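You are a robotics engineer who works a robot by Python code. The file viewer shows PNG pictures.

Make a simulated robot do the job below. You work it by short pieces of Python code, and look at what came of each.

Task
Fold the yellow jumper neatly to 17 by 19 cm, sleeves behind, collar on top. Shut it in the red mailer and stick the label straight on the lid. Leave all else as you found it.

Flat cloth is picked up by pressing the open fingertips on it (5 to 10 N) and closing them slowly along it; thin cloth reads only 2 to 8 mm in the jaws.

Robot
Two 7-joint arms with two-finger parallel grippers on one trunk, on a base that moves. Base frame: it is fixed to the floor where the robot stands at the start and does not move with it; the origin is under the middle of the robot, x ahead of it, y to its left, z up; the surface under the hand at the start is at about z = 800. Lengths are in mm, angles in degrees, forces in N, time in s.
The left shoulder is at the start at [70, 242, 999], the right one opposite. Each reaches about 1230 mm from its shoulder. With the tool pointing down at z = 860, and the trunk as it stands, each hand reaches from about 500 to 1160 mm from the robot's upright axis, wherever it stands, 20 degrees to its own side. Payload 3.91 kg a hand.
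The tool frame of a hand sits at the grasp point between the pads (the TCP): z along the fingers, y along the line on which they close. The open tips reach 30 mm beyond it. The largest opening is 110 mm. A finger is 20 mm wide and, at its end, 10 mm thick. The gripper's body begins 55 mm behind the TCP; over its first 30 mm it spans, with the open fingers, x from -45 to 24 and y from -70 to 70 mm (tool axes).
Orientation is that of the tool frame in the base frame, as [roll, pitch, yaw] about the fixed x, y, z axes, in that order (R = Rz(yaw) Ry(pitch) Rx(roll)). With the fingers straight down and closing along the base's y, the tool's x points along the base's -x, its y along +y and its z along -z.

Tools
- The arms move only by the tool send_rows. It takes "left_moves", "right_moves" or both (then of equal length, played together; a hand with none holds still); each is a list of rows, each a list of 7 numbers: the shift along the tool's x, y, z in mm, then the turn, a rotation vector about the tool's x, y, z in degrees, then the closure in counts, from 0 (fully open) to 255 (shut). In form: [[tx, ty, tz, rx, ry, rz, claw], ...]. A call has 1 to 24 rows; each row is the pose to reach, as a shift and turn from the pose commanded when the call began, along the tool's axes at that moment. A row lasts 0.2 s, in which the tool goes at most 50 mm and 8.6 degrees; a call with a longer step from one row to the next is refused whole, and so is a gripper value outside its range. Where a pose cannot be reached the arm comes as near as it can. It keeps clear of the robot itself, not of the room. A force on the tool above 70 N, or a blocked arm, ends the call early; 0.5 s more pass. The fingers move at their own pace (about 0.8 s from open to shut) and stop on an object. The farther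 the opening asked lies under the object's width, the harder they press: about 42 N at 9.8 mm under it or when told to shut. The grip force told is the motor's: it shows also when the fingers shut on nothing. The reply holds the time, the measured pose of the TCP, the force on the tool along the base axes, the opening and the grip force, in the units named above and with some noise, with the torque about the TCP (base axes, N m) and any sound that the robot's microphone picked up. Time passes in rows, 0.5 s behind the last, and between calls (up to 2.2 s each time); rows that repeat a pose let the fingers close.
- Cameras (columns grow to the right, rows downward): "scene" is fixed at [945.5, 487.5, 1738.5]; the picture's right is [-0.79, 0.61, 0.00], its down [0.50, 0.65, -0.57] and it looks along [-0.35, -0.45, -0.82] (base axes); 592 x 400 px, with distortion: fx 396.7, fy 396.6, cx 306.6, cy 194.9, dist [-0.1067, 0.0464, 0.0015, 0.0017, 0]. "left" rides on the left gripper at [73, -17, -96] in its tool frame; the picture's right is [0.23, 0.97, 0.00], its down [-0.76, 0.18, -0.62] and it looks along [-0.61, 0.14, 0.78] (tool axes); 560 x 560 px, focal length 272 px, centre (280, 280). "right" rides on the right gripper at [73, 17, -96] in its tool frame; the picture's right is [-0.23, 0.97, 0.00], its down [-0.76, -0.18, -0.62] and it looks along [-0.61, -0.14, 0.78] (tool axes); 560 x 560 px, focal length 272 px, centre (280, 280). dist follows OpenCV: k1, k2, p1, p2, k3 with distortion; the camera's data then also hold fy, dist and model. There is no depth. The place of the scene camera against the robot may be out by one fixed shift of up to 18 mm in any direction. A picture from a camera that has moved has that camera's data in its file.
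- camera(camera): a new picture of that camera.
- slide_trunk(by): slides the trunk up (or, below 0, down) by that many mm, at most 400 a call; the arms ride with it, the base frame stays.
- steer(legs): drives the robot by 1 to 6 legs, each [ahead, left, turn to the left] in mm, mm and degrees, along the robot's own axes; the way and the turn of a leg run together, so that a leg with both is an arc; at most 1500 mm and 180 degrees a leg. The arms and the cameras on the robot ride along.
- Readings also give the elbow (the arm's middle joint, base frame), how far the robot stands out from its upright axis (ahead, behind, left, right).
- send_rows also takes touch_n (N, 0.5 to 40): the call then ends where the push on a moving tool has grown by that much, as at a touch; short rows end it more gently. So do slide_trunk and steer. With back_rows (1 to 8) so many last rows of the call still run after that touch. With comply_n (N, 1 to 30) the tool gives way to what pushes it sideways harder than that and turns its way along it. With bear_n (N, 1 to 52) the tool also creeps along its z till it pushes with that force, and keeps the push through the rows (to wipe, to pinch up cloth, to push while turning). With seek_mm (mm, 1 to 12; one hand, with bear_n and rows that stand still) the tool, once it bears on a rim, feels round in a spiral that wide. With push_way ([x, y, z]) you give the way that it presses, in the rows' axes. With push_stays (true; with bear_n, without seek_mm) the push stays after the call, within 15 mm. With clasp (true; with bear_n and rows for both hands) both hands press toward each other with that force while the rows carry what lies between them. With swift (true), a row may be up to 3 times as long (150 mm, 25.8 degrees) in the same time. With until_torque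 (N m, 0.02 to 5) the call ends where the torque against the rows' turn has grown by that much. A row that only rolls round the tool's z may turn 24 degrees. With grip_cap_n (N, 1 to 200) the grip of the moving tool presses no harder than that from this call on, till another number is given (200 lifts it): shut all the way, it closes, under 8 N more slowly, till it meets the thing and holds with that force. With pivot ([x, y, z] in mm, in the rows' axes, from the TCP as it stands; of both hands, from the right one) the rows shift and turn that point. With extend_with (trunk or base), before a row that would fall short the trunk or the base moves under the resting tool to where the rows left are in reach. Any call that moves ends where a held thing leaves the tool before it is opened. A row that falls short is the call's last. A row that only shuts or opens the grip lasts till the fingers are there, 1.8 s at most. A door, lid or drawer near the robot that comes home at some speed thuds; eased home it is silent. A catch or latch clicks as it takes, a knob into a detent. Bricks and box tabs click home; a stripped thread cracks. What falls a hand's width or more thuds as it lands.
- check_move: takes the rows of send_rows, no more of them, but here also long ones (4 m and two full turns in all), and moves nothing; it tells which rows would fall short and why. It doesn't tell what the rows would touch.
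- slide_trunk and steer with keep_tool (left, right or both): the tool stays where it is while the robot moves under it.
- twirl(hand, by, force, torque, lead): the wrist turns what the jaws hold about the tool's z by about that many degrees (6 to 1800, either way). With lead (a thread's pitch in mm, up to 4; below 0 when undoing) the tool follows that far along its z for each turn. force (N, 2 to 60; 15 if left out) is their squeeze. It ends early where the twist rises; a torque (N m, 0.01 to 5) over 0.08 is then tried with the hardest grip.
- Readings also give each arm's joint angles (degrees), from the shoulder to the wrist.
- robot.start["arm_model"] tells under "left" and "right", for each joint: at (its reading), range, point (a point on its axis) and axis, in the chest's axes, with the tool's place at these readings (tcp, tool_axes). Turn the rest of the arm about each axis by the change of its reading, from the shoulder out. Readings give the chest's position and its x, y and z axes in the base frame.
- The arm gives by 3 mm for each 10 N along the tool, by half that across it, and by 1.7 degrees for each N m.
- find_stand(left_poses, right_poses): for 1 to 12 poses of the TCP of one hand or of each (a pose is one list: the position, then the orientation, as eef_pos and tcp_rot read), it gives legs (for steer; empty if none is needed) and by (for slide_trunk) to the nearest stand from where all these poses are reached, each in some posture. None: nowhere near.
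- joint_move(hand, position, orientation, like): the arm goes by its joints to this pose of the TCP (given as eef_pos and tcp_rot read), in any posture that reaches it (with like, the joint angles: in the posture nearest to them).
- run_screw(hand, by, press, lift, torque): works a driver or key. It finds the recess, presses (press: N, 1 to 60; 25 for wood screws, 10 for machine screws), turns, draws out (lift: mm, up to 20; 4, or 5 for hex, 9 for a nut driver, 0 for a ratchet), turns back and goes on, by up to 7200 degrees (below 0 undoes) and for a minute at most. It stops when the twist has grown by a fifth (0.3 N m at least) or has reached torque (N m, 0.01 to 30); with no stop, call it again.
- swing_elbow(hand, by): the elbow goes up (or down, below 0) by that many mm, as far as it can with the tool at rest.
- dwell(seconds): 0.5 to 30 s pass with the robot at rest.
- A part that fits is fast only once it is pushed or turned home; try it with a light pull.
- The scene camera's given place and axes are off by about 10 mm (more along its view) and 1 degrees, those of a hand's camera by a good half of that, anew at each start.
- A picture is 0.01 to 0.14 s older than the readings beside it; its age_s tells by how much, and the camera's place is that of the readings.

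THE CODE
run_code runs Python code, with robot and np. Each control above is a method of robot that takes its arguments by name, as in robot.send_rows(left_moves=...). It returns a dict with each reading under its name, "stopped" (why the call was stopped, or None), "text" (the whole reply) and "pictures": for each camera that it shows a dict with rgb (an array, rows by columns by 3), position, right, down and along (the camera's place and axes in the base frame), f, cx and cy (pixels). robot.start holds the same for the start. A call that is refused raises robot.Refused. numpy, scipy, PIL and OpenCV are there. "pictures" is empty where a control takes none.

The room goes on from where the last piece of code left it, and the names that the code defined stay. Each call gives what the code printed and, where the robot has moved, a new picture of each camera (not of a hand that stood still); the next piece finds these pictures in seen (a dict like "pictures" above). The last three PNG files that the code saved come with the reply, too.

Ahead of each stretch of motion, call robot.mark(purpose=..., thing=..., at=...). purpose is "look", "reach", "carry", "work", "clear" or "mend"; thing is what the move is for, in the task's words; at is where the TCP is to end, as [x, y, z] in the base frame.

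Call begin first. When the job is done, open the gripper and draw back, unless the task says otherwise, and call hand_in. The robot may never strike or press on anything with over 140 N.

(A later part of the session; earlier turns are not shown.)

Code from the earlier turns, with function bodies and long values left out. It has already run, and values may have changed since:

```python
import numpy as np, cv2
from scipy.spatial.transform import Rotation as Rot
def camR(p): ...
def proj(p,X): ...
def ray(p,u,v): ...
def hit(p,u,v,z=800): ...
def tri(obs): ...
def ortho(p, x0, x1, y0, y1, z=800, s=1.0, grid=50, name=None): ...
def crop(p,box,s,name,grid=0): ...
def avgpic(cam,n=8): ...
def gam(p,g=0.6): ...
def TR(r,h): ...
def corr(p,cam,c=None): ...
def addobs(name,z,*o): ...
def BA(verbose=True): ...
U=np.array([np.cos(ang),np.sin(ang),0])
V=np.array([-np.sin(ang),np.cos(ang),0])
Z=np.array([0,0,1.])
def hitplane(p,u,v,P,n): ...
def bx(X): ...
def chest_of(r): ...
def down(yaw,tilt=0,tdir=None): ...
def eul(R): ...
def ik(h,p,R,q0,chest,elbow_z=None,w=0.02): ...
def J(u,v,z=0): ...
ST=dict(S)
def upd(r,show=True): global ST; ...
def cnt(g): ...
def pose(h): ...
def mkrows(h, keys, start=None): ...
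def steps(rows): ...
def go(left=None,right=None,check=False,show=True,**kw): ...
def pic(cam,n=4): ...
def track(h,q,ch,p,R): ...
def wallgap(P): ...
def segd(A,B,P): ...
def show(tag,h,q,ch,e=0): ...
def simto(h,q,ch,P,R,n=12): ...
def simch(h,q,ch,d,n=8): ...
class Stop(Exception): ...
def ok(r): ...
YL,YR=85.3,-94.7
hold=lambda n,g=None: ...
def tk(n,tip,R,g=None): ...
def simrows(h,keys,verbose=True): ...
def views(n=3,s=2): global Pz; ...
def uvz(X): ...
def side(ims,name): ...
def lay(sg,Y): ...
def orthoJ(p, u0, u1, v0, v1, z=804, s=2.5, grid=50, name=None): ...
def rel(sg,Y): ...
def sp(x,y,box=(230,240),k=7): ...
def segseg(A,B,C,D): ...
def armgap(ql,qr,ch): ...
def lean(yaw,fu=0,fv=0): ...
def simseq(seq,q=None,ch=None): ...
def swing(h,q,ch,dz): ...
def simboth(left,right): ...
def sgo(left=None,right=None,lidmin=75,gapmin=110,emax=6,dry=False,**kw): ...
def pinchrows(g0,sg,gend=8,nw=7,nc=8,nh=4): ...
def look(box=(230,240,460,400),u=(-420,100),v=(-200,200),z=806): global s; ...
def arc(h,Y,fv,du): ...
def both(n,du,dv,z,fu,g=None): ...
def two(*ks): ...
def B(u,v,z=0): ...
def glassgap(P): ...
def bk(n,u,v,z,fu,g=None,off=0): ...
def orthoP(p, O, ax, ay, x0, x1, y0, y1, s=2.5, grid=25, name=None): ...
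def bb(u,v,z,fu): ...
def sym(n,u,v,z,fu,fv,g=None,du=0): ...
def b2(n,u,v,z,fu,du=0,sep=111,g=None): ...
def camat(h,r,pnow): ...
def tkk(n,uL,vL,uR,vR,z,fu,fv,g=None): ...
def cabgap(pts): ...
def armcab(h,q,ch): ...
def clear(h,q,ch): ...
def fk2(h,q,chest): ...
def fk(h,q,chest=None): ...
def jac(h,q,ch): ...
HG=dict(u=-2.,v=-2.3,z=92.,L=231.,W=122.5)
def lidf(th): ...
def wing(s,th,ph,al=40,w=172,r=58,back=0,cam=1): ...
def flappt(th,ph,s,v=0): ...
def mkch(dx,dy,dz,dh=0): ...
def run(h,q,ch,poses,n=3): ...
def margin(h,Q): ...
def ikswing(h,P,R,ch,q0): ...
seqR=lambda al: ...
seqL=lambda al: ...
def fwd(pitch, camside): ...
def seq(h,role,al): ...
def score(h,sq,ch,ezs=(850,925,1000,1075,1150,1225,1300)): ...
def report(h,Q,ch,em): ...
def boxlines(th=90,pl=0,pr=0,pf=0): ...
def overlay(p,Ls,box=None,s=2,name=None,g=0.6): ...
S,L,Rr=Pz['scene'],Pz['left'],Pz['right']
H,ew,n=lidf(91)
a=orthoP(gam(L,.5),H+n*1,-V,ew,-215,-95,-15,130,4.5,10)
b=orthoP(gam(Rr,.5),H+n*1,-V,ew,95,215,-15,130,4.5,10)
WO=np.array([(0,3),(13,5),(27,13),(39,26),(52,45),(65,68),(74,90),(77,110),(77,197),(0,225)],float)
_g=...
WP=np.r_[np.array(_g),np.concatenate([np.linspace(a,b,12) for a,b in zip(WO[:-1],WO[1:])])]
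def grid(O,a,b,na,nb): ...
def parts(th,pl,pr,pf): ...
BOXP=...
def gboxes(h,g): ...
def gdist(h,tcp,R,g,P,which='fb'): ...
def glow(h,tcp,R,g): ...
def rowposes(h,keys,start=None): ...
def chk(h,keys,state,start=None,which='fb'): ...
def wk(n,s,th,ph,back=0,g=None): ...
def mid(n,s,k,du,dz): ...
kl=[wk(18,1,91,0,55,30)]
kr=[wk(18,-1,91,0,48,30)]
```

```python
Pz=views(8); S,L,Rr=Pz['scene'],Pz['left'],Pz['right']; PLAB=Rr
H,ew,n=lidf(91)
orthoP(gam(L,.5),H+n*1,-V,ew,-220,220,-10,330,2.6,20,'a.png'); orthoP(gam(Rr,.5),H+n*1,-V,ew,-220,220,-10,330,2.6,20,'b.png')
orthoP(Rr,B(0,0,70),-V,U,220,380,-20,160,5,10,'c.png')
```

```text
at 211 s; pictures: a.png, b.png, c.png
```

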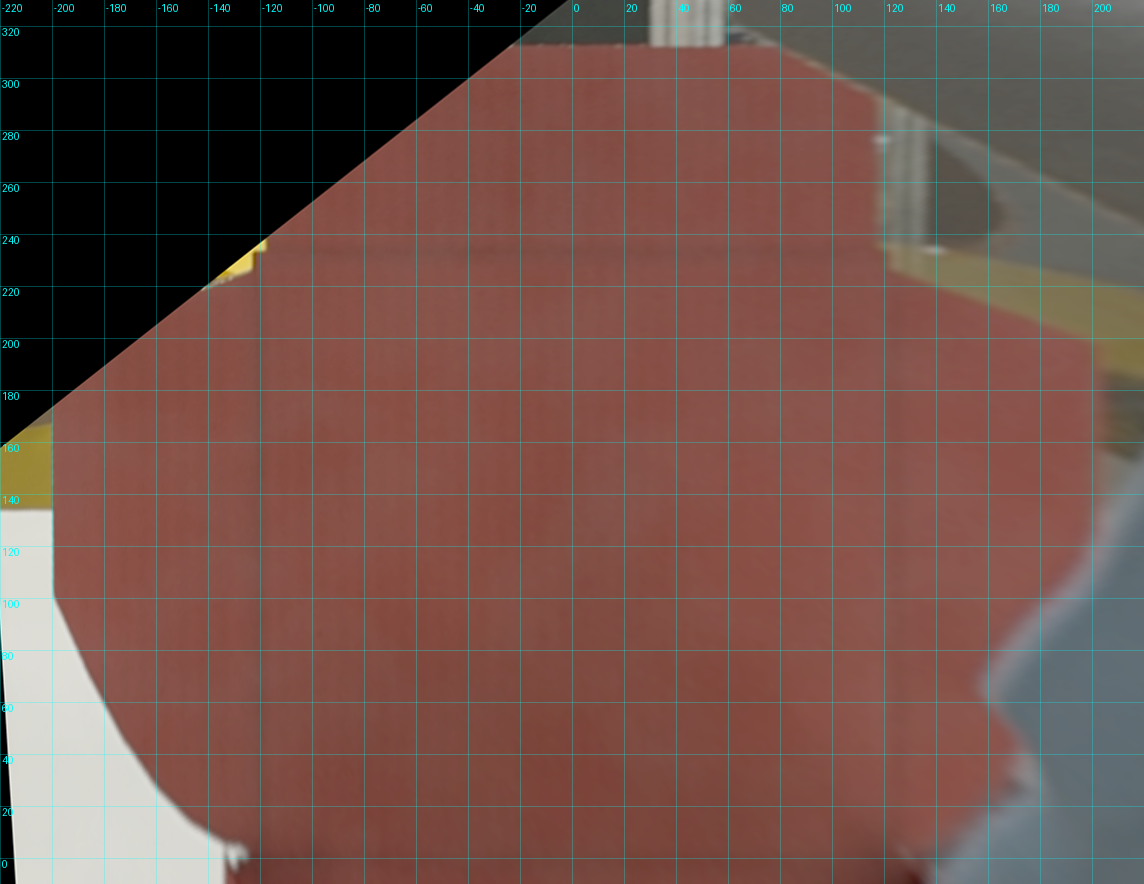

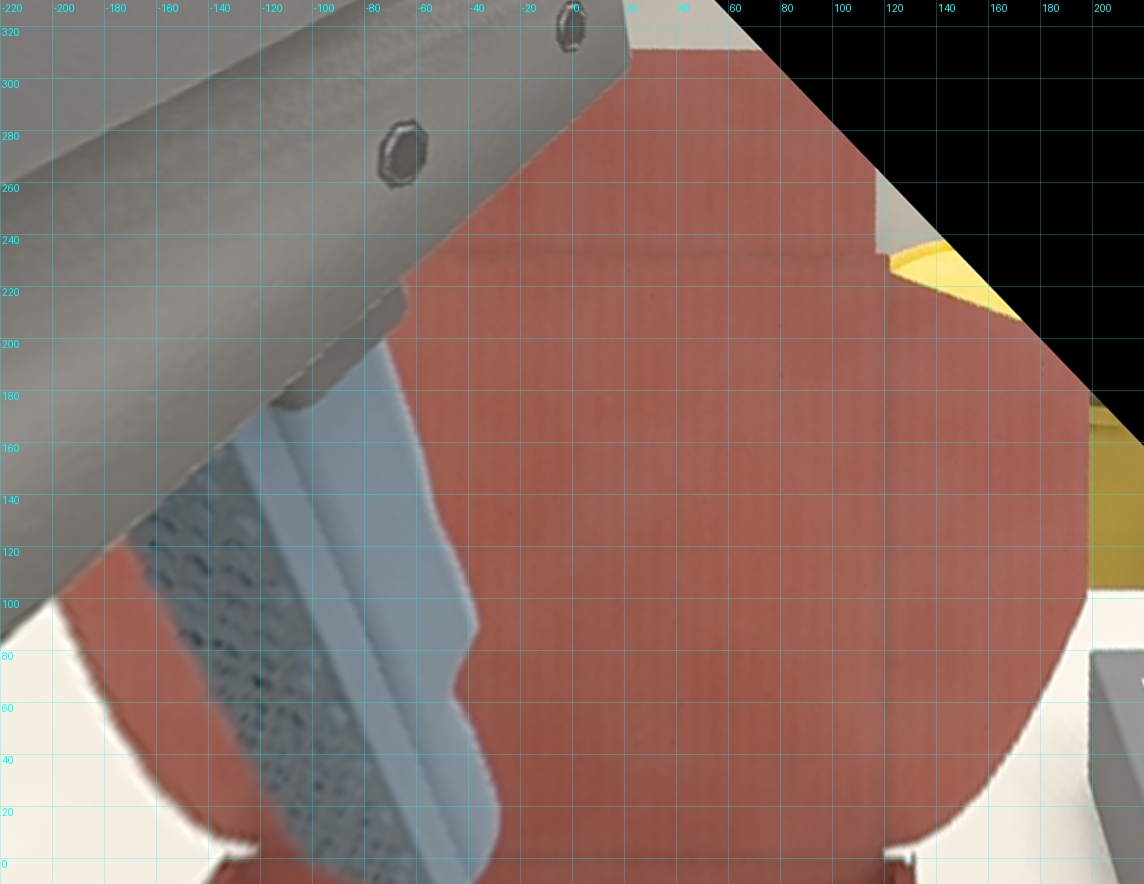

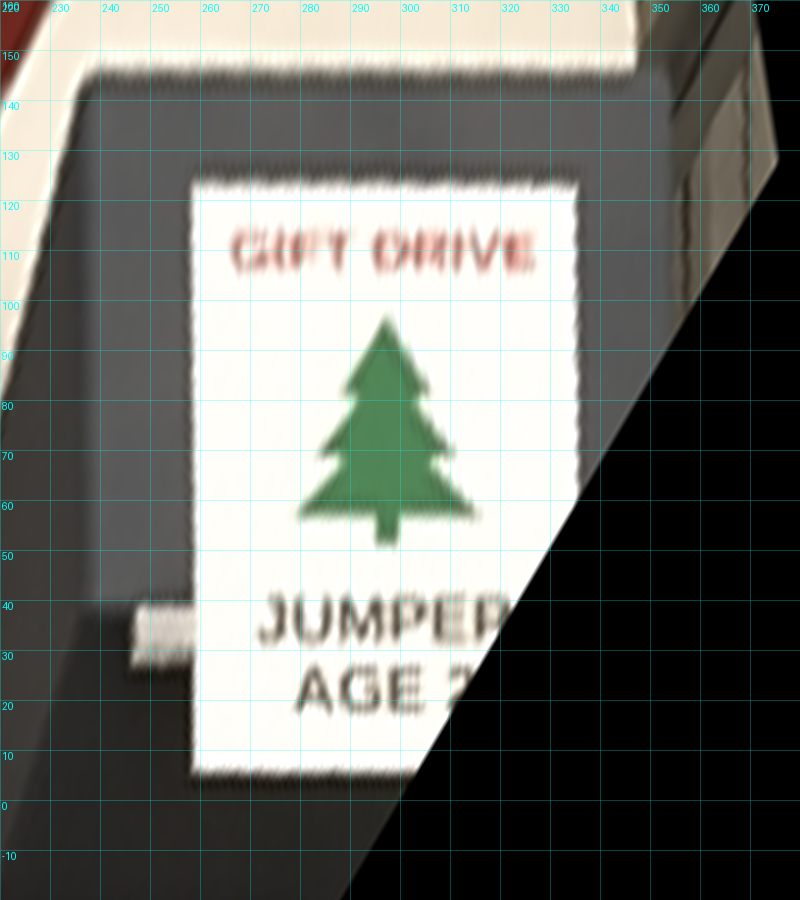

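```python
HG.update(v=-1.4,W=122.,L=232.)
kl=[wk(18,1,91,0,53,30)]; kr=[wk(18,-1,91,0,46,30)]
robot.mark(purpose='reach',thing='red mailer',at=wk(1,1,91,0)[1].tolist())
sgo(kl,kr,lidmin=45)
Pz=views(4); S,L,Rr=Pz['scene'],Pz['left'],Pz['right']
side([overlay(L,boxlines(91),s=1.6),overlay(Rr,boxlines(91),s=1.6)],'a.png')
```

```text
sim left steps 13.7 2.3 q [41, 24, -27, 83, 71, -86, -51] elb [376, 424, 1133] wall 403 lid 55 err 0.0
sim right steps 18.1 2.3 q [57, 24, -36, 57, 74, -99, -83] elb [216, -463, 1242] wall 153 lid 59 err 0.0
arm gap 227
t 215.6 stopped: None
  left [758.3, 23.1, 1127.9] [-178.9, 39.8, 86.0] F [-0.7, 0.0, -0.2] gap 29.9 0.0 q [41, 25, -28, 84, 71, -86, -50] elb [373.0, 433.0, 1133.0]
  right [721.1, -420.1, 1142.1] [179.0, 30.2, -95.1] F [0.2, 0.2, 0.1] gap 29.9 0.1 q [57, 25, -35, 58, 74, -100, -82] elb [209.0, -463.0, 1242.0]
   left joints allow a turn about the tool's z of: [120.0, -250.0] | right joints allow a turn about the tool's z of: [270.0, -80.0] | robot x, y, heading: [-153.2, 110.2, -15.7] | stops so far: 2
at 216 s; pictures: scene, right, left, a.png
```

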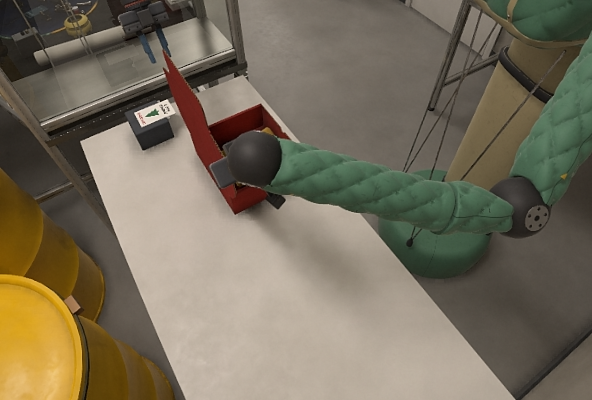

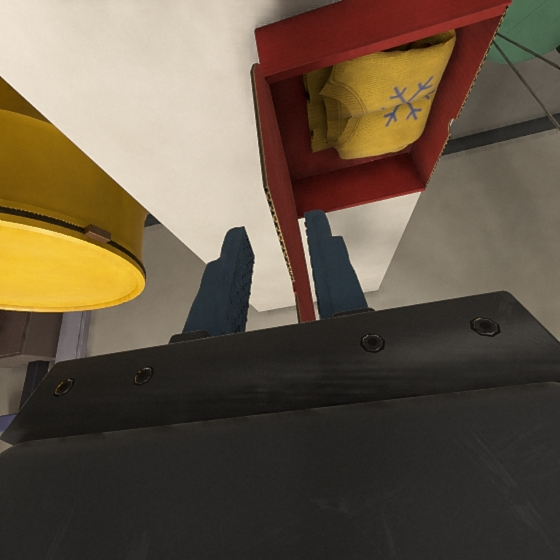

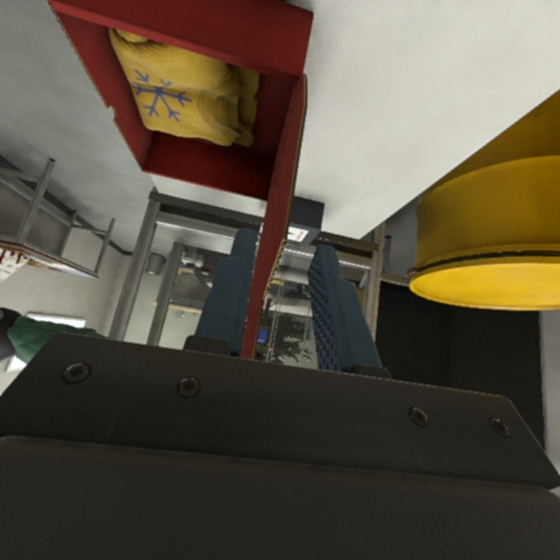

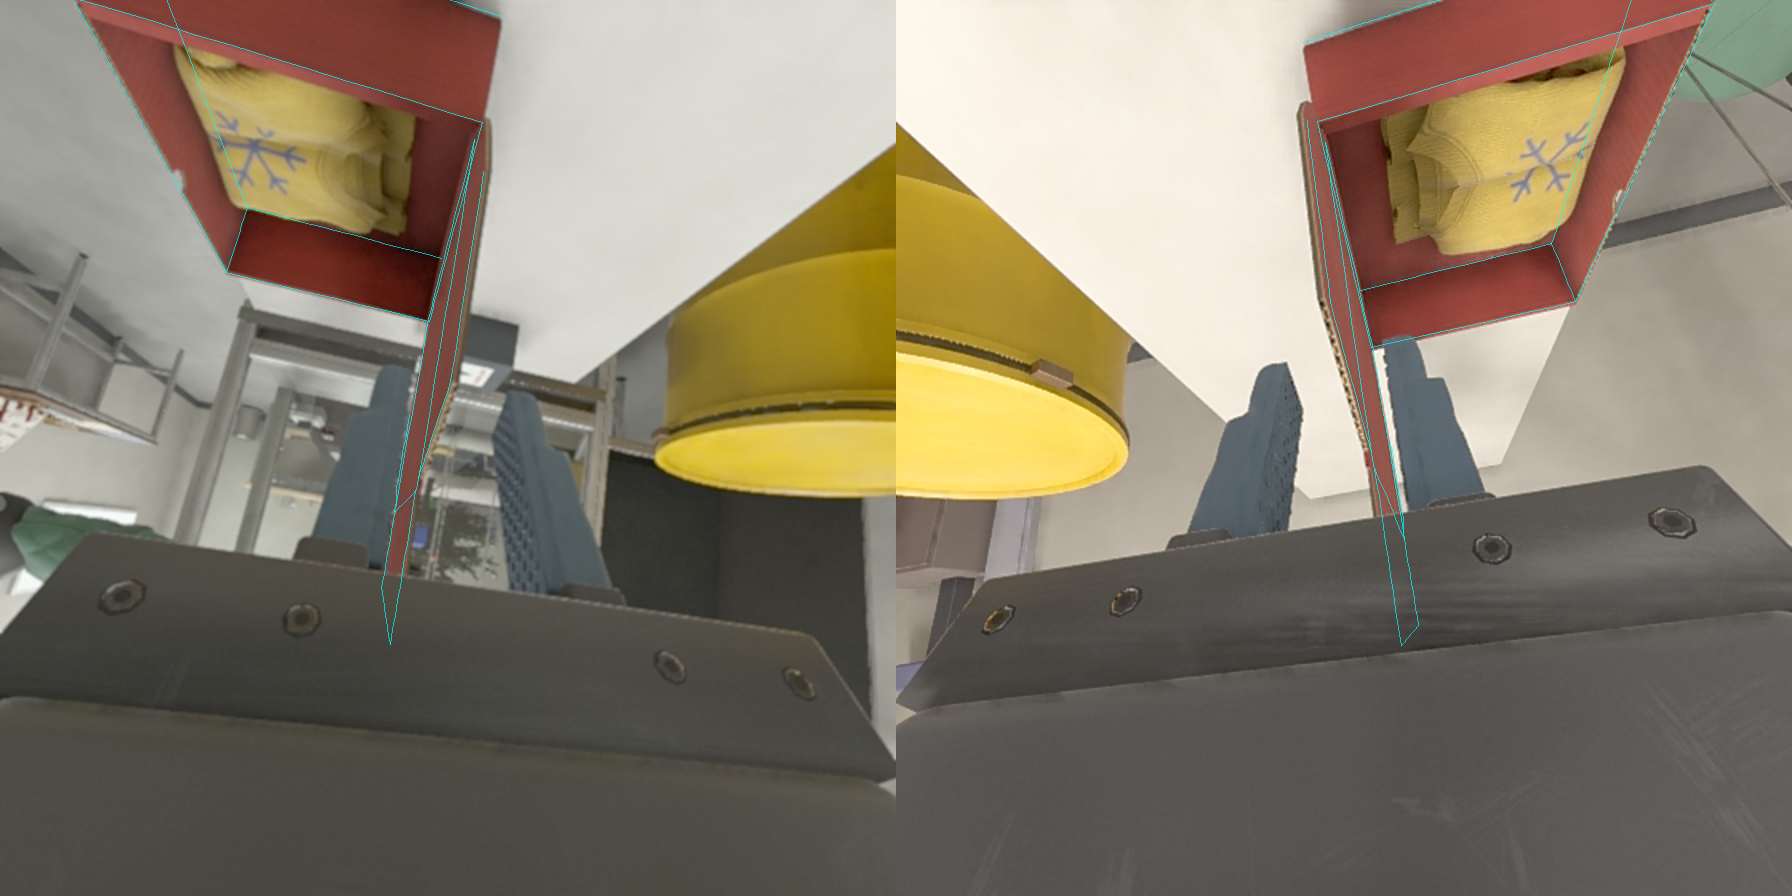

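```python
HG.update(u=-1.5)
kl=[wk(6,1,91.5,0,0,18),wk(7,1,91.5,0,0,0),wk(12,1,91.5,0,0,0)]; kr=[wk(6,-1,91.5,0,0,18),wk(7,-1,91.5,0,0,0),wk(12,-1,91.5,0,0,0)]
robot.mark(purpose='reach',thing='red mailer',at=kl[-1][1].tolist())
sgo(kl,kr,lidmin=0,grip_cap_n=10)
print([ (ST[h+'_torque'],ST.get(h+'_mean force')) for h in ('left','right')])
Pz=views(4); S,L,Rr=Pz['scene'],Pz['left'],Pz['right']
side([overlay(L,boxlines(91.5),s=1.6),overlay(Rr,boxlines(91.5),s=1.6)],'a.png')
```

```text
sim left steps 15.9 0.2 q [40, 22, -29, 81, 69, -83, -51] elb [376, 402, 1121] wall 433 lid 8 err 0.2
sim right steps 13.5 0.2 q [55, 23, -36, 57, 73, -97, -82] elb [218, -453, 1224] wall 160 lid 23 err 0.1
arm gap 449
t 219.9 stopped: None
  left [755.3, -14.0, 1088.0] [-178.0, 39.9, 86.4] F [-0.6, -1.1, 0.1] gap 2.6 11.2 q [40, 22, -30, 81, 69, -84, -51] elb [370.0, 406.0, 1122.0]
  right [725.1, -398.7, 1100.6] [178.0, 29.8, -95.6] F [0.4, 0.9, 0.1] gap 2.6 11.5 q [55, 23, -36, 57, 72, -97, -83] elb [212.0, -447.0, 1227.0]
   left joints allow a turn about the tool's z of: [120.0, -250.0] | right joints allow a turn about the tool's z of: [290.0, -80.0] | robot x, y, heading: [-153.2, 110.2, -15.7] | stops so far: 2
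[([0.04, -0.11, 0.08], [-0.46, -0.78, 0.09]), ([0.08, -0.11, -0.01], [0.13, 0.68, 0.15])]
at 220 s; pictures: scene, right, left, a.png
```

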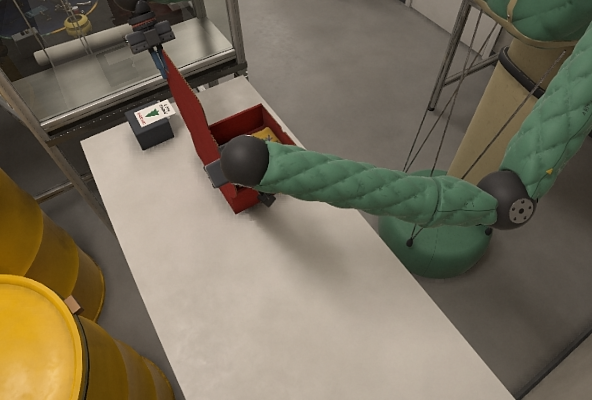

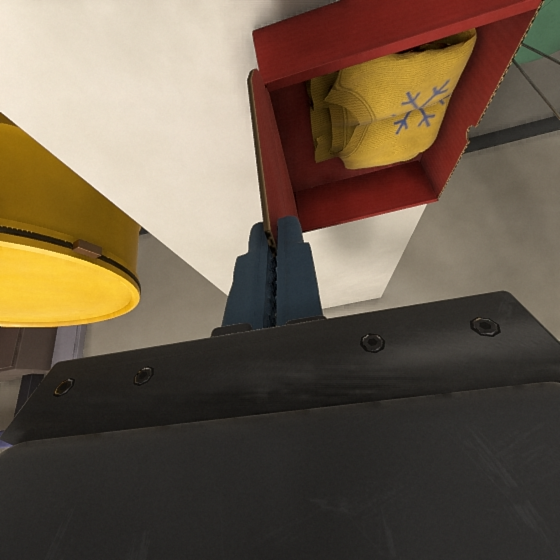

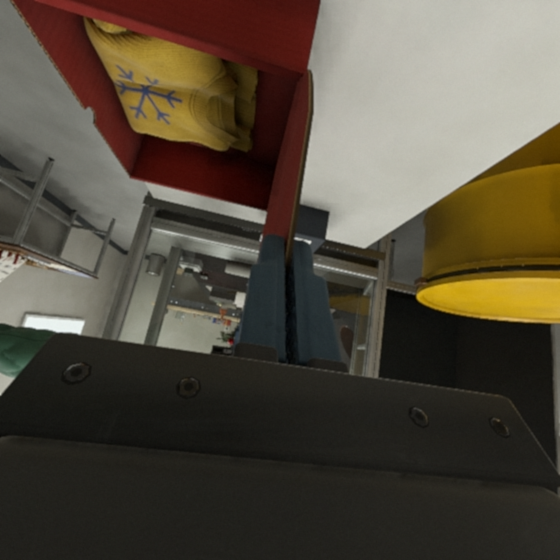

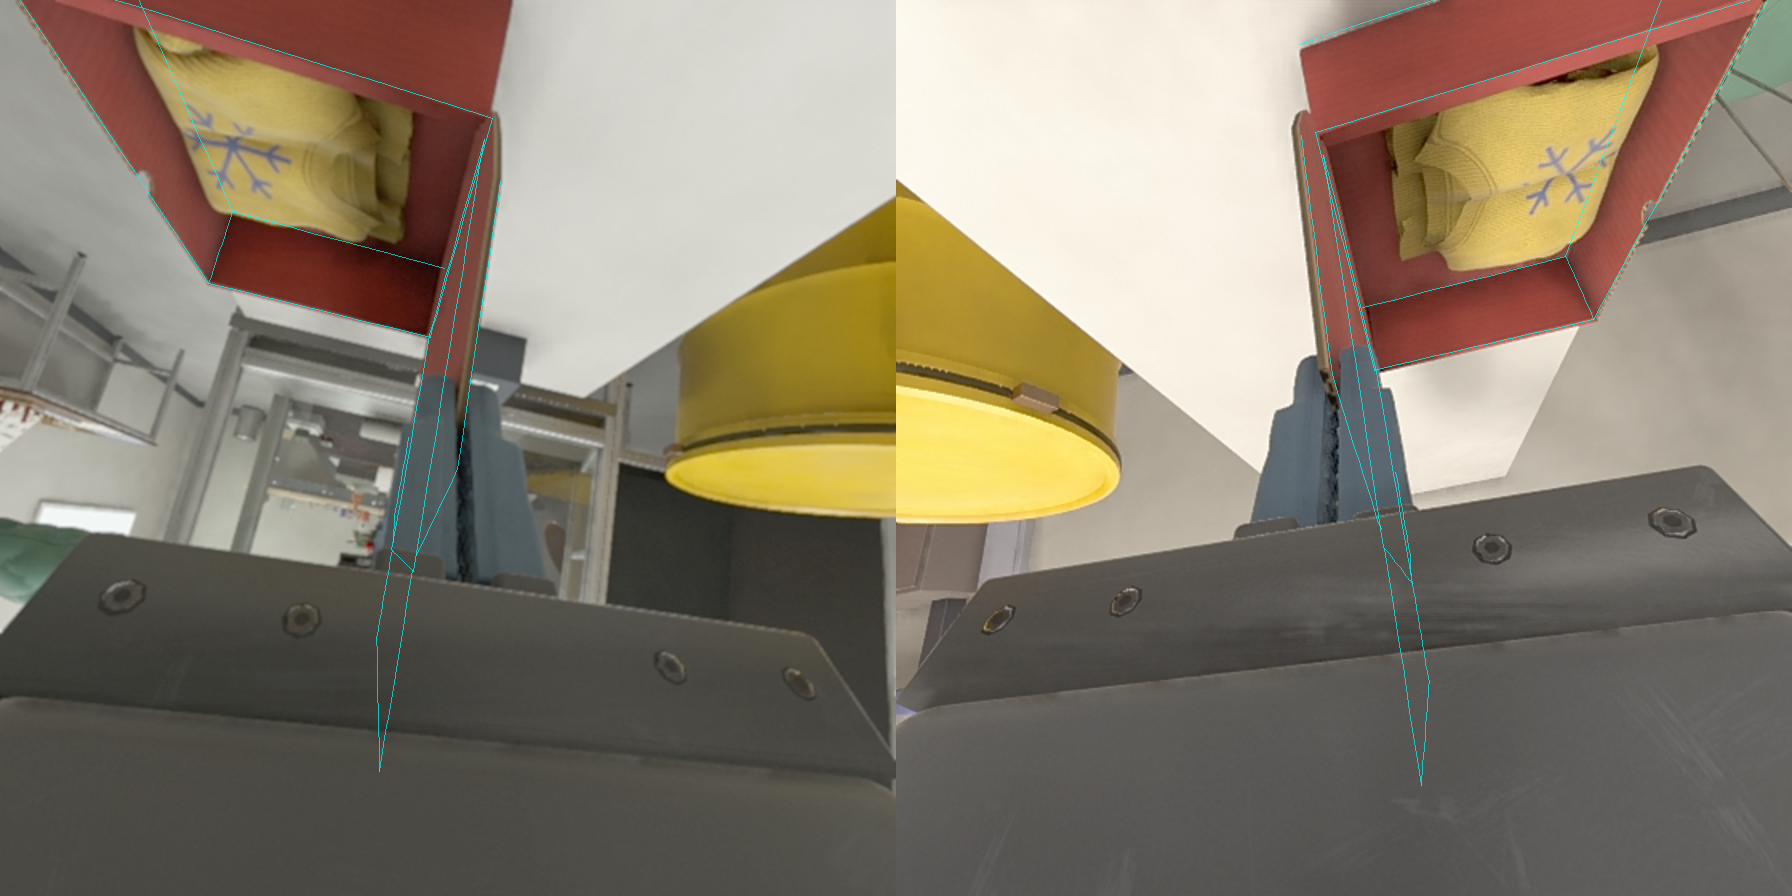

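```python
ss=lambda x: x*x*(3-2*x)
N=22
st=[(91.5-21.5*ss(i/N)**1.6, 99*ss(i/N)) for i in range(1,N+1)]
kl=[wk(i+1,1,t,p) for i,(t,p) in enumerate(st)]; kr=[wk(i+1,-1,t,p) for i,(t,p) in enumerate(st)]
f=lambda i:(st[i-1][0],st[i-1][1],st[i-1][1],0)
chk('left',kl,f,which='b'); chk('right',kr,f,which='b')
print(np.round(st[14:],0).tolist())
robot.mark(purpose='work',thing='red mailer',at=kl[-1][1].tolist())
sgo(kl,kr,lidmin=0)
print([ (ST[h+'_torque']) for h in ('left','right')])
Pz=views(4); S,L,Rr=Pz['scene'],Pz['left'],Pz['right']
bl=boxlines(70,99,99)
side([overlay(L,bl,s=1.6),overlay(Rr,bl,s=1.6)],'a.png'); overlay(S,bl,(150,35,320,220),5,'b.png')
```

```text
chk left b {'lid': (80, 22), 'wl': (53, 1), 'wr': (150, 22), 'flap': (73, 21), 'box': (117, 21), 'low': (206, 21)}
 chk right b {'lid': (67, 22), 'wl': (154, 22), 'wr': (59, 1), 'flap': (49, 21), 'box': (154, 22), 'low': (238, 22)}
[[78.0, 75.0], [76.0, 81.0], [74.0, 86.0], [73.0, 90.0], [72.0, 94.0], [71.0, 97.0], [70.0, 98.0], [70.0, 99.0]]
sim left steps 13.2 6.9 q [12, -3, -29, 104, -39, -72, 49] elb [112, 238, 968] wall 435 lid 8 err 0.3
sim right steps 12.2 6.9 q [17, 19, -19, 108, 8, -69, 24] elb [-13, -354, 1004] wall 164 lid 22 err 0.3
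arm gap 193
t 224.7 stopped: None
  left [605.3, -91.4, 1049.7] [-173.5, 59.7, -170.6] F [1.3, 0.2, -0.4] gap 2.6 11.4 q [12, -4, -28, 104, -39, -71, 48] elb [103.0, 236.0, 968.0]
  right [592.8, -313.5, 1067.3] [175.1, 50.1, 162.9] F [-1.1, -0.4, 4.3] gap 2.6 11.3 q [17, 19, -19, 107, 8, -68, 24] elb [-17.0, -349.0, 1006.0]
   left joints allow a turn about the tool's z of: [320.0, -10.0] | right joints allow a turn about the tool's z of: [70.0, -300.0] | robot x, y, heading: [-153.2, 110.2, -15.7] | stops so far: 2
[[0.01, 0.1, -0.17], [-0.09, 0.05, 0.06]]
at 225 s; pictures: scene, right, left, a.png, b.png
```

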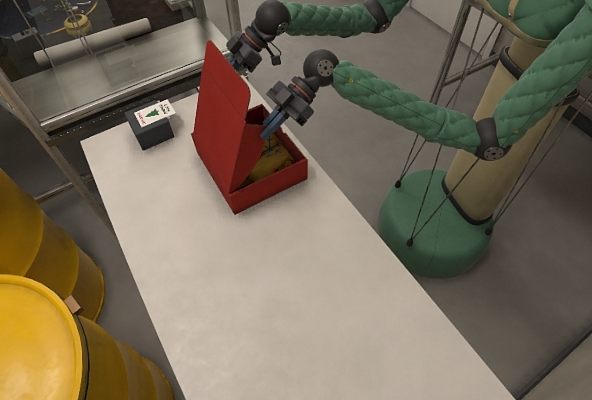

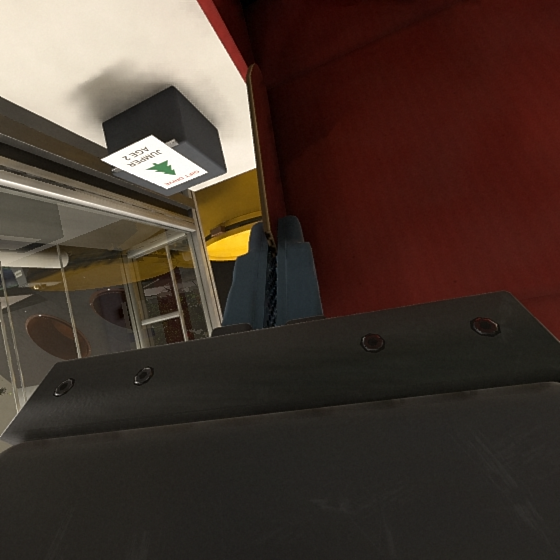

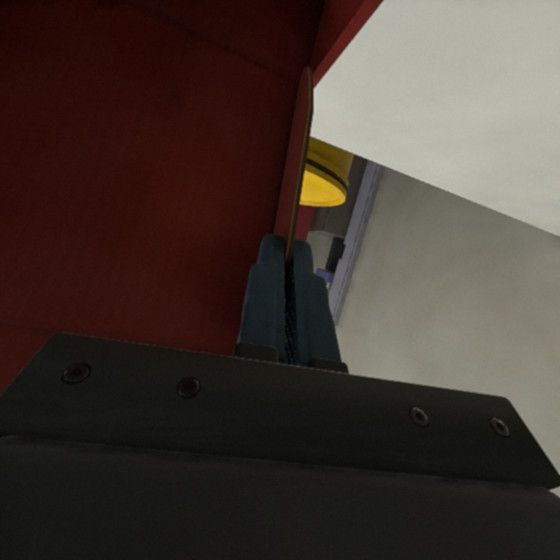

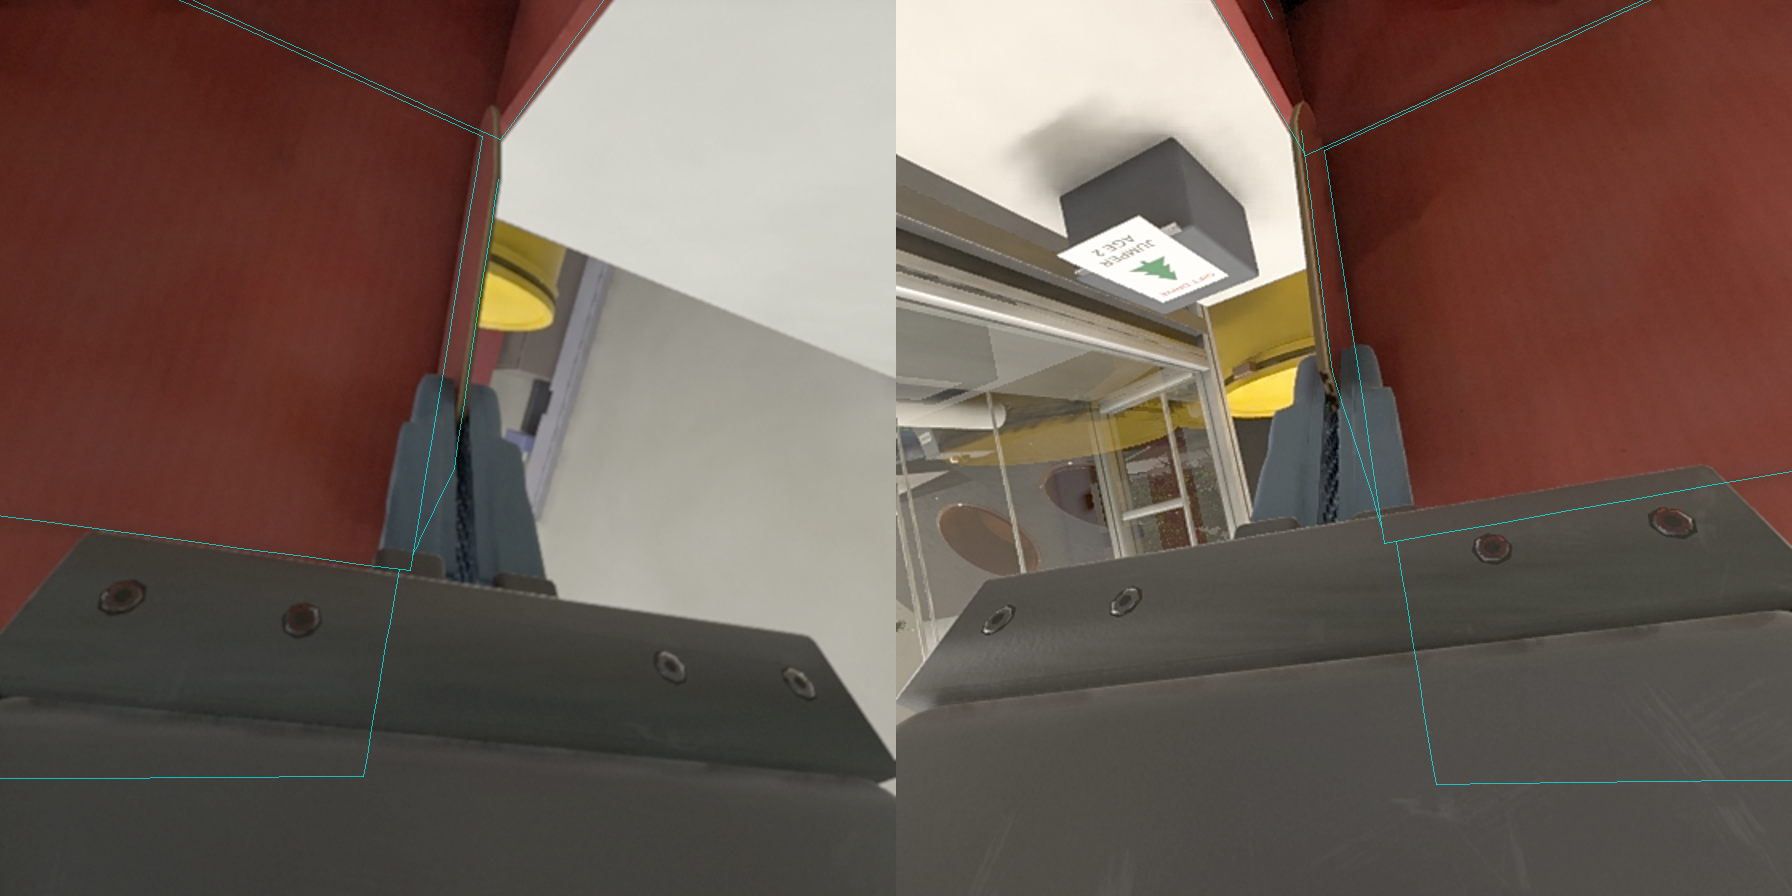

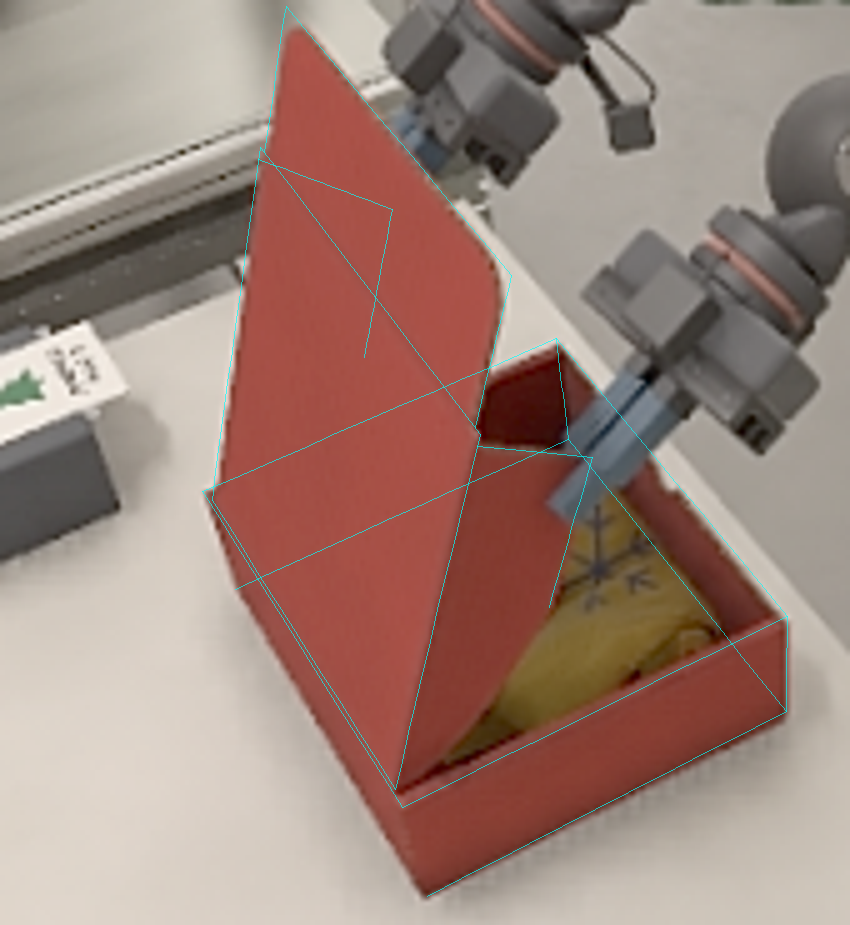

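```python
PLAB2=pic('right',8)
N=10
st=[(70-33*ss(i/N), 99-2*i/N) for i in range(1,N+1)]
kl=[wk(i+1,1,t,p) for i,(t,p) in enumerate(st)]; kr=[wk(i+1,-1,t,p) for i,(t,p) in enumerate(st)]
f=lambda i:(st[i-1][0],st[i-1][1],st[i-1][1],0)
chk('left',kl,f,which='b'); chk('right',kr,f,which='b')
robot.mark(purpose='work',thing='red mailer',at=kl[-1][1].tolist())
sgo(kl,kr,lidmin=0)
print([ (ST[h+'_torque']) for h in ('left','right')])
Pz=views(4); S,L,Rr=Pz['scene'],Pz['left'],Pz['right']
bl=boxlines(37,97,97)
side([overlay(L,bl,s=1.6,g=.5),overlay(Rr,bl,s=1.6,g=.5)],'a.png'); overlay(S,bl,(170,45,340,225),5,'b.png')
```

```text
chk left b {'lid': (80, 1), 'wl': (53, 1), 'wr': (151, 1), 'flap': (73, 1), 'box': (33, 10), 'low': (47, 10)}
 chk right b {'lid': (68, 1), 'wl': (155, 1), 'wr': (59, 1), 'flap': (49, 1), 'box': (53, 9), 'low': (81, 10)}
sim left steps 17.9 4.9 q [4, 4, -38, 93, -86, -53, 94] elb [48, 319, 952] wall 549 lid 148 err 0.2
sim right steps 18.7 4.9 q [-3, 13, -12, 104, -12, -17, 30] elb [-171, -261, 958] wall 336 lid 141 err 0.1
arm gap 196
t 227.3 stopped: None
  left [542.3, -83.4, 948.7] [-61.5, 83.6, -61.7] F [0.5, -0.2, -1.2] gap 2.6 11.2 q [4, 4, -38, 92, -86, -54, 94] elb [51.0, 322.0, 952.0]
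  right [520.0, -308.9, 966.1] [141.4, 81.0, 132.8] F [0.5, -1.6, 4.0] gap 2.6 11.8 q [-2, 13, -11, 103, -11, -16, 29] elb [-170.0, -254.0, 959.0]
   left joints allow a turn about the tool's z of: [270.0, -70.0] | right joints allow a turn about the tool's z of: [110.0, -320.0] | robot x, y, heading: [-153.2, 110.2, -15.7] | stops so far: 2
[[0.04, -0.28, -0.01], [-0.05, -0.16, -0.03]]
at 227 s; pictures: scene, right, left, a.png, b.png
```

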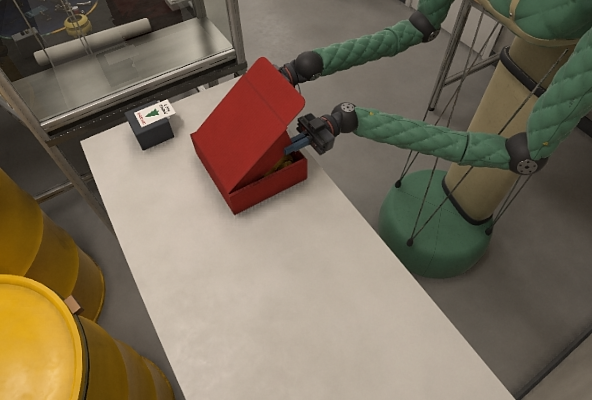

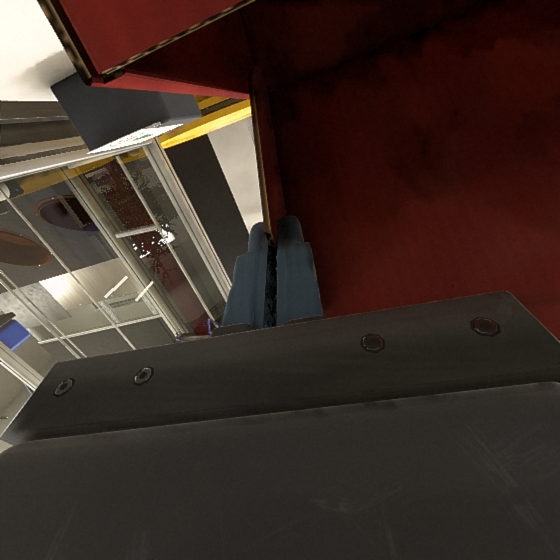

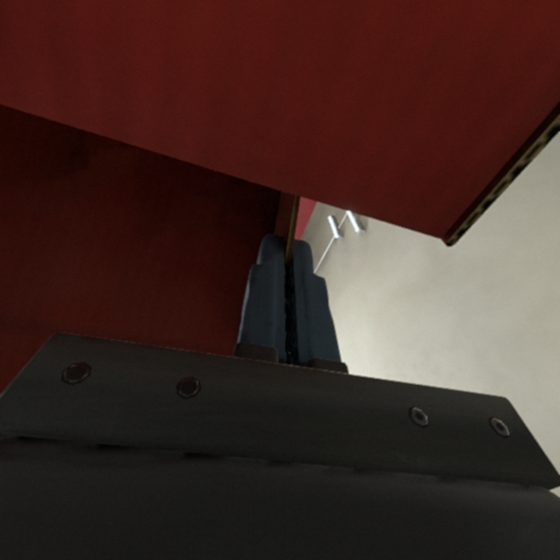

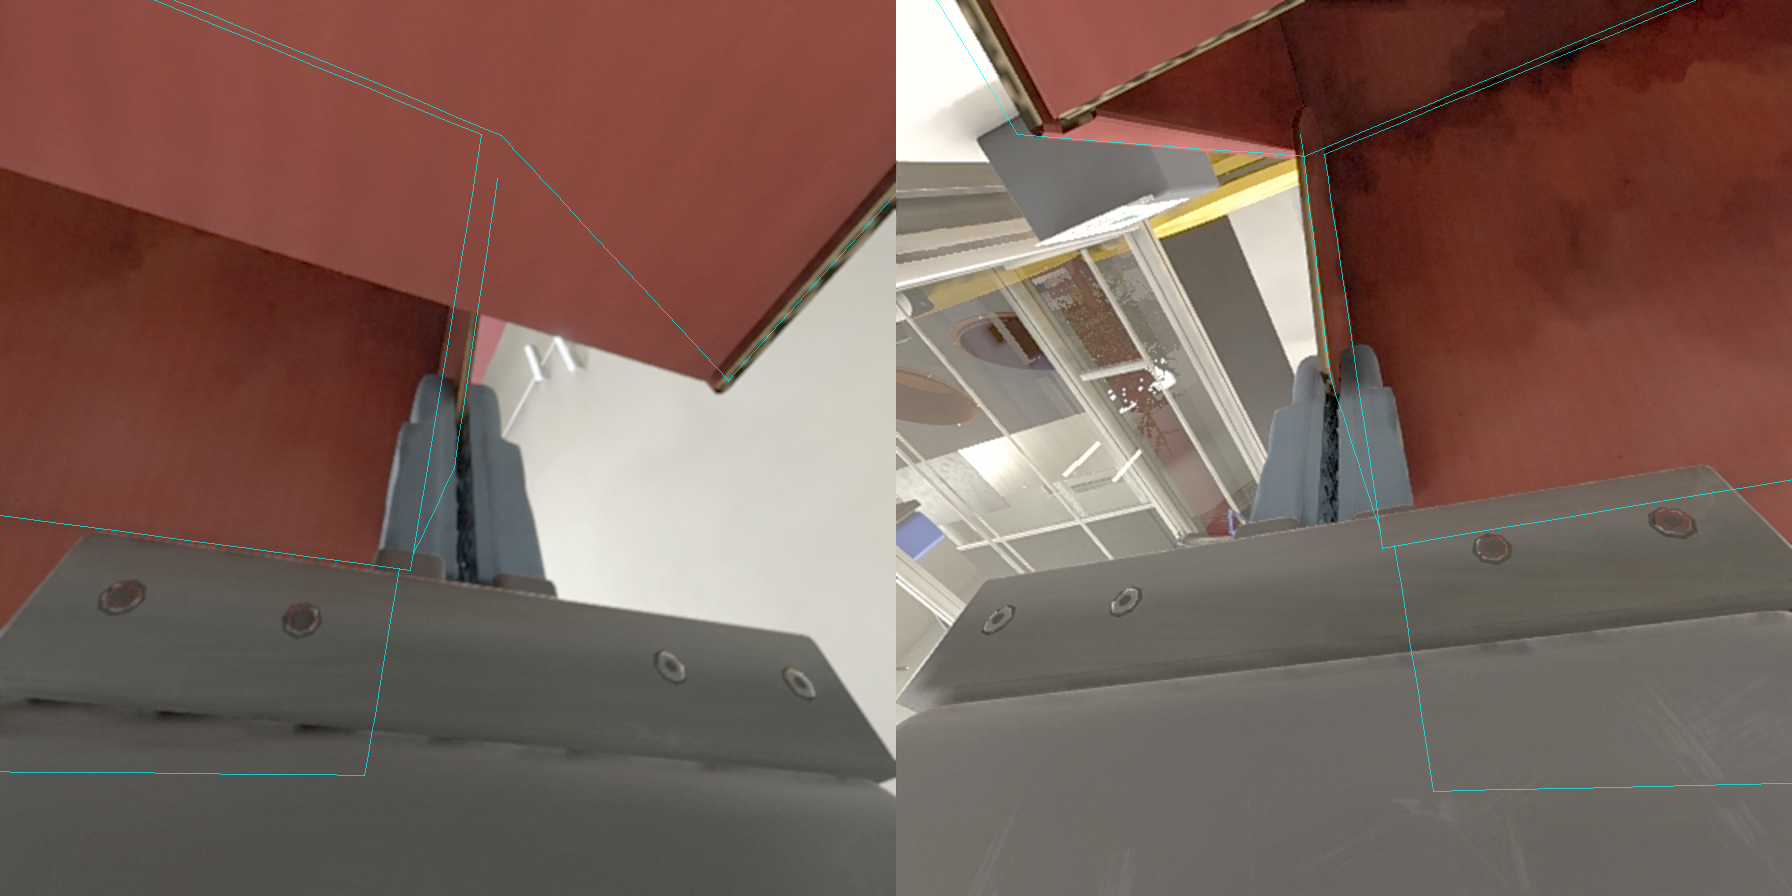

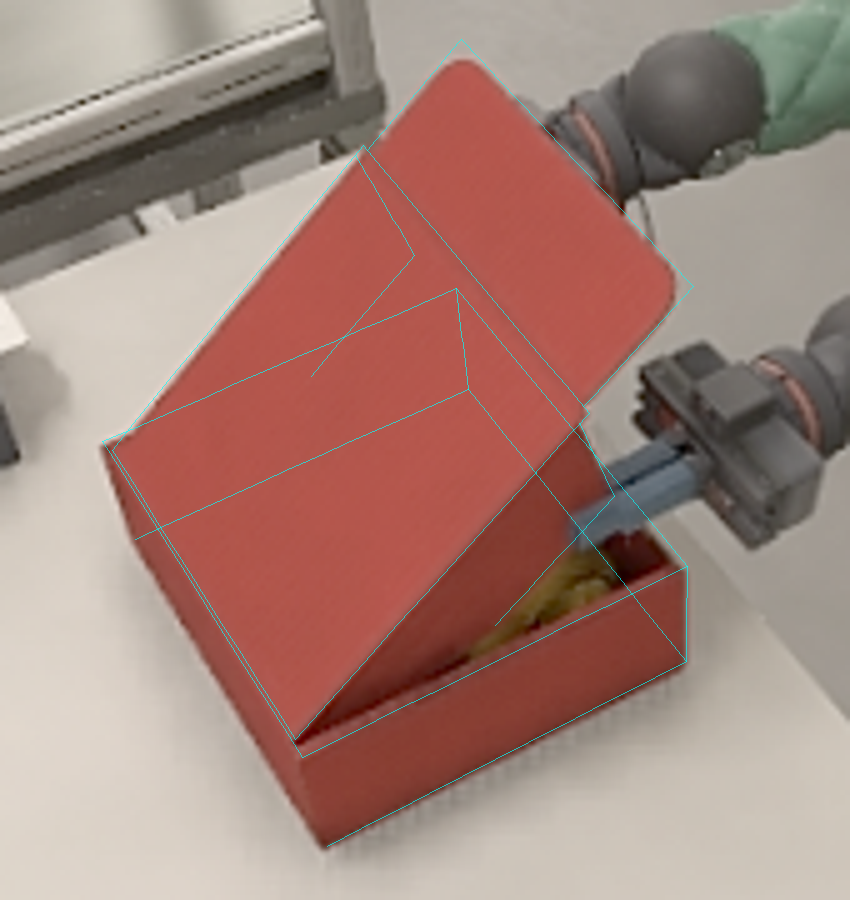

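```python
_FP=np.array([(v,s) for v in np.linspace(-116,116,47) for s in np.linspace(0,80,17) if not (abs(v)>96 and s>60 and np.hypot(abs(v)-96,s-60)>20.5)])
_parts=parts
def parts(th,pl,pr,pf):
    D=_parts(th,pl,pr,pf); c,d,o=flappt(th,pf,0); D['flap']=c+_FP[:,:1]*V+_FP[:,1:]*d; return D
p,R=pose('left')
print('left fingers to flap',[(pf,int(gdist('left',p,R,3,parts(37,97,97,pf)['flap'],'f')),int(gdist('left',p,R,3,parts(37,97,97,pf)['flap'],'b'))) for pf in (20,35,50,65,80,90,95,100,105)])
def corners(fu,g,sg):
    a=np.radians(fu); z=np.sin(a)*U-np.cos(a)*Z; y=-np.cos(a)*U-np.sin(a)*Z   # y toward the near finger
    return [sg*(g/2)*y,sg*(g/2+10)*y,sg*(g/2+17)*y-20*z], sg*(g/2+5)*y
def pushpose(th,pf,s,fu,g,v,off=0):
    c,d,o=flappt(th,pf,0,v); cs,m=corners(fu,g,1)
    tip=c+s*d-m; tip=tip+o*(1.5+off-min((tip+k-c)@o for k in cs)); return tip,lean(YR,fu,0)
def lidgap(tip,th,fu,g):
    H,ew,n=lidf(th); return min((tip+k-H)@(-n) for k in corners(fu,g,-1)[0])-1.5
for pf,s,fu in ((0,62,15),(30,62,17),(60,60,20),(80,57,22),(92,55,23)):
    t,_=pushpose(37,pf,s,fu,72,25); print(pf,np.round(bx(t)),round(lidgap(t,37,fu,72)))
R0_=pose('right')[1]; t1,R1=pushpose(37,0,62,15,72,25,14)
rv=Rot.from_matrix(R0_.T@R1).as_rotvec(); print(np.degrees(np.linalg.norm(rv)))
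Rs=lambda s:R0_@Rot.from_rotvec(rv*s).as_matrix()
kr=[wk(2,-1,37,95,1,13),wk(6,-1,37,95,52,16),tk(11,B(-292,-112,228),Rs(.3),30),tk(16,B(-280,-55,312),Rs(.65),62),tk(20,B(-228,5,312),Rs(.9),72),tk(24,t1,R1,72)]
chk('right',kr,(37,97,93,0)); chk('right',kr,(37,97,93,0),which='b'); sgo(hold(24),kr,dry=True)
```

```text
left fingers to flap [(20, 70, 58), (35, 70, 41), (50, 56, 20), (65, 36, 2), (80, 18, 9), (90, 8, 19), (95, 4, 24), (100, 1, 30), (105, 0, 36)]
0 [-193.   24.  284.] 65
30 [-209.   24.  255.] 33
60 [-204.   24.  224.] 12
80 [-193.   24.  210.] 9
92 [-184.   24.  205.] 10
114.44498314472783
 chk right fb {'lid': (40, 1), 'wl': (111, 24), 'wr': (1, 1), 'flap': (13, 22), 'box': (53, 1), 'low': (81, 1)}
 chk right b {'lid': (69, 1), 'wl': (160, 24), 'wr': (59, 1), 'flap': (51, 1), 'box': (53, 1), 'low': (81, 1)}
sim left steps 0.0 0.0 q [4, 4, -38, 92, -86, -54, 94] elb [51, 320, 954] wall 556 lid 208 err 0.0
sim right steps 27.4 8.6 q [54, 34, -65, 108, 51, -92, -38] elb [144, -518, 1230] wall 235 lid 197 err 0.3
arm gap 210
at 227 s; pictures: none, as the robot has not moved
```

```python
kr=[wk(2,-1,37,95,1,13),wk(6,-1,37,95,52,16),tk(11,B(-292,-112,228),Rs(.27),30),tk(16,B(-280,-55,312),Rs(.61),62),tk(20,B(-228,5,312),Rs(.87),72),tk(24,t1,R1,72)]
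chk('right',kr,(37,97,93,0))
robot.mark(purpose='reach',thing='red mailer',at=kr[-1][1].tolist())
sgo(hold(24),kr,lidmin=0,grip_cap_n=35)
print([ (ST[h+'_torque']) for h in ('left','right')])
Pz=views(4); S,L,Rr=Pz['scene'],Pz['left'],Pz['right']
bl=boxlines(37,97,92)
side([overlay(L,bl,s=1.6,g=.5),overlay(Rr,bl,s=1.6,g=.5)],'a.png'); overlay(S,bl,(170,25,360,225),4.5,'b.png')
```

```text
chk right fb {'lid': (40, 1), 'wl': (111, 24), 'wr': (1, 1), 'flap': (12, 22), 'box': (53, 1), 'low': (81, 1)}
sim left steps 0.0 0.0 q [4, 4, -38, 92, -86, -54, 94] elb [51, 320, 954] wall 556 lid 208 err 0.0
sim right steps 27.2 8.2 q [54, 34, -65, 108, 51, -92, -38] elb [144, -518, 1228] wall 235 lid 197 err 0.3
arm gap 210
t 233.1 stopped: None
  left [542.5, -83.6, 948.5] [-65.1, 84.1, -65.4] F [0.5, 0.0, -0.7] gap 2.2 42.2 q [4, 4, -38, 93, -85, -54, 93] elb [48.0, 323.0, 951.0]
  right [548.5, -169.6, 1122.7] [-165.4, -0.2, -94.7] F [0.1, 0.1, 0.0] gap 71.9 0.2 q [54, 34, -65, 109, 51, -93, -38] elb [147.0, -513.0, 1228.0]
   left joints allow a turn about the tool's z of: [270.0, -70.0] | right joints allow a turn about the tool's z of: [250.0, -150.0] | robot x, y, heading: [-153.2, 110.2, -15.7] | stops so far: 2
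[[0.13, 0.03, -0.08], [0.01, -0.01, -0.02]]
at 233 s; pictures: scene, right, left, a.png, b.png
```

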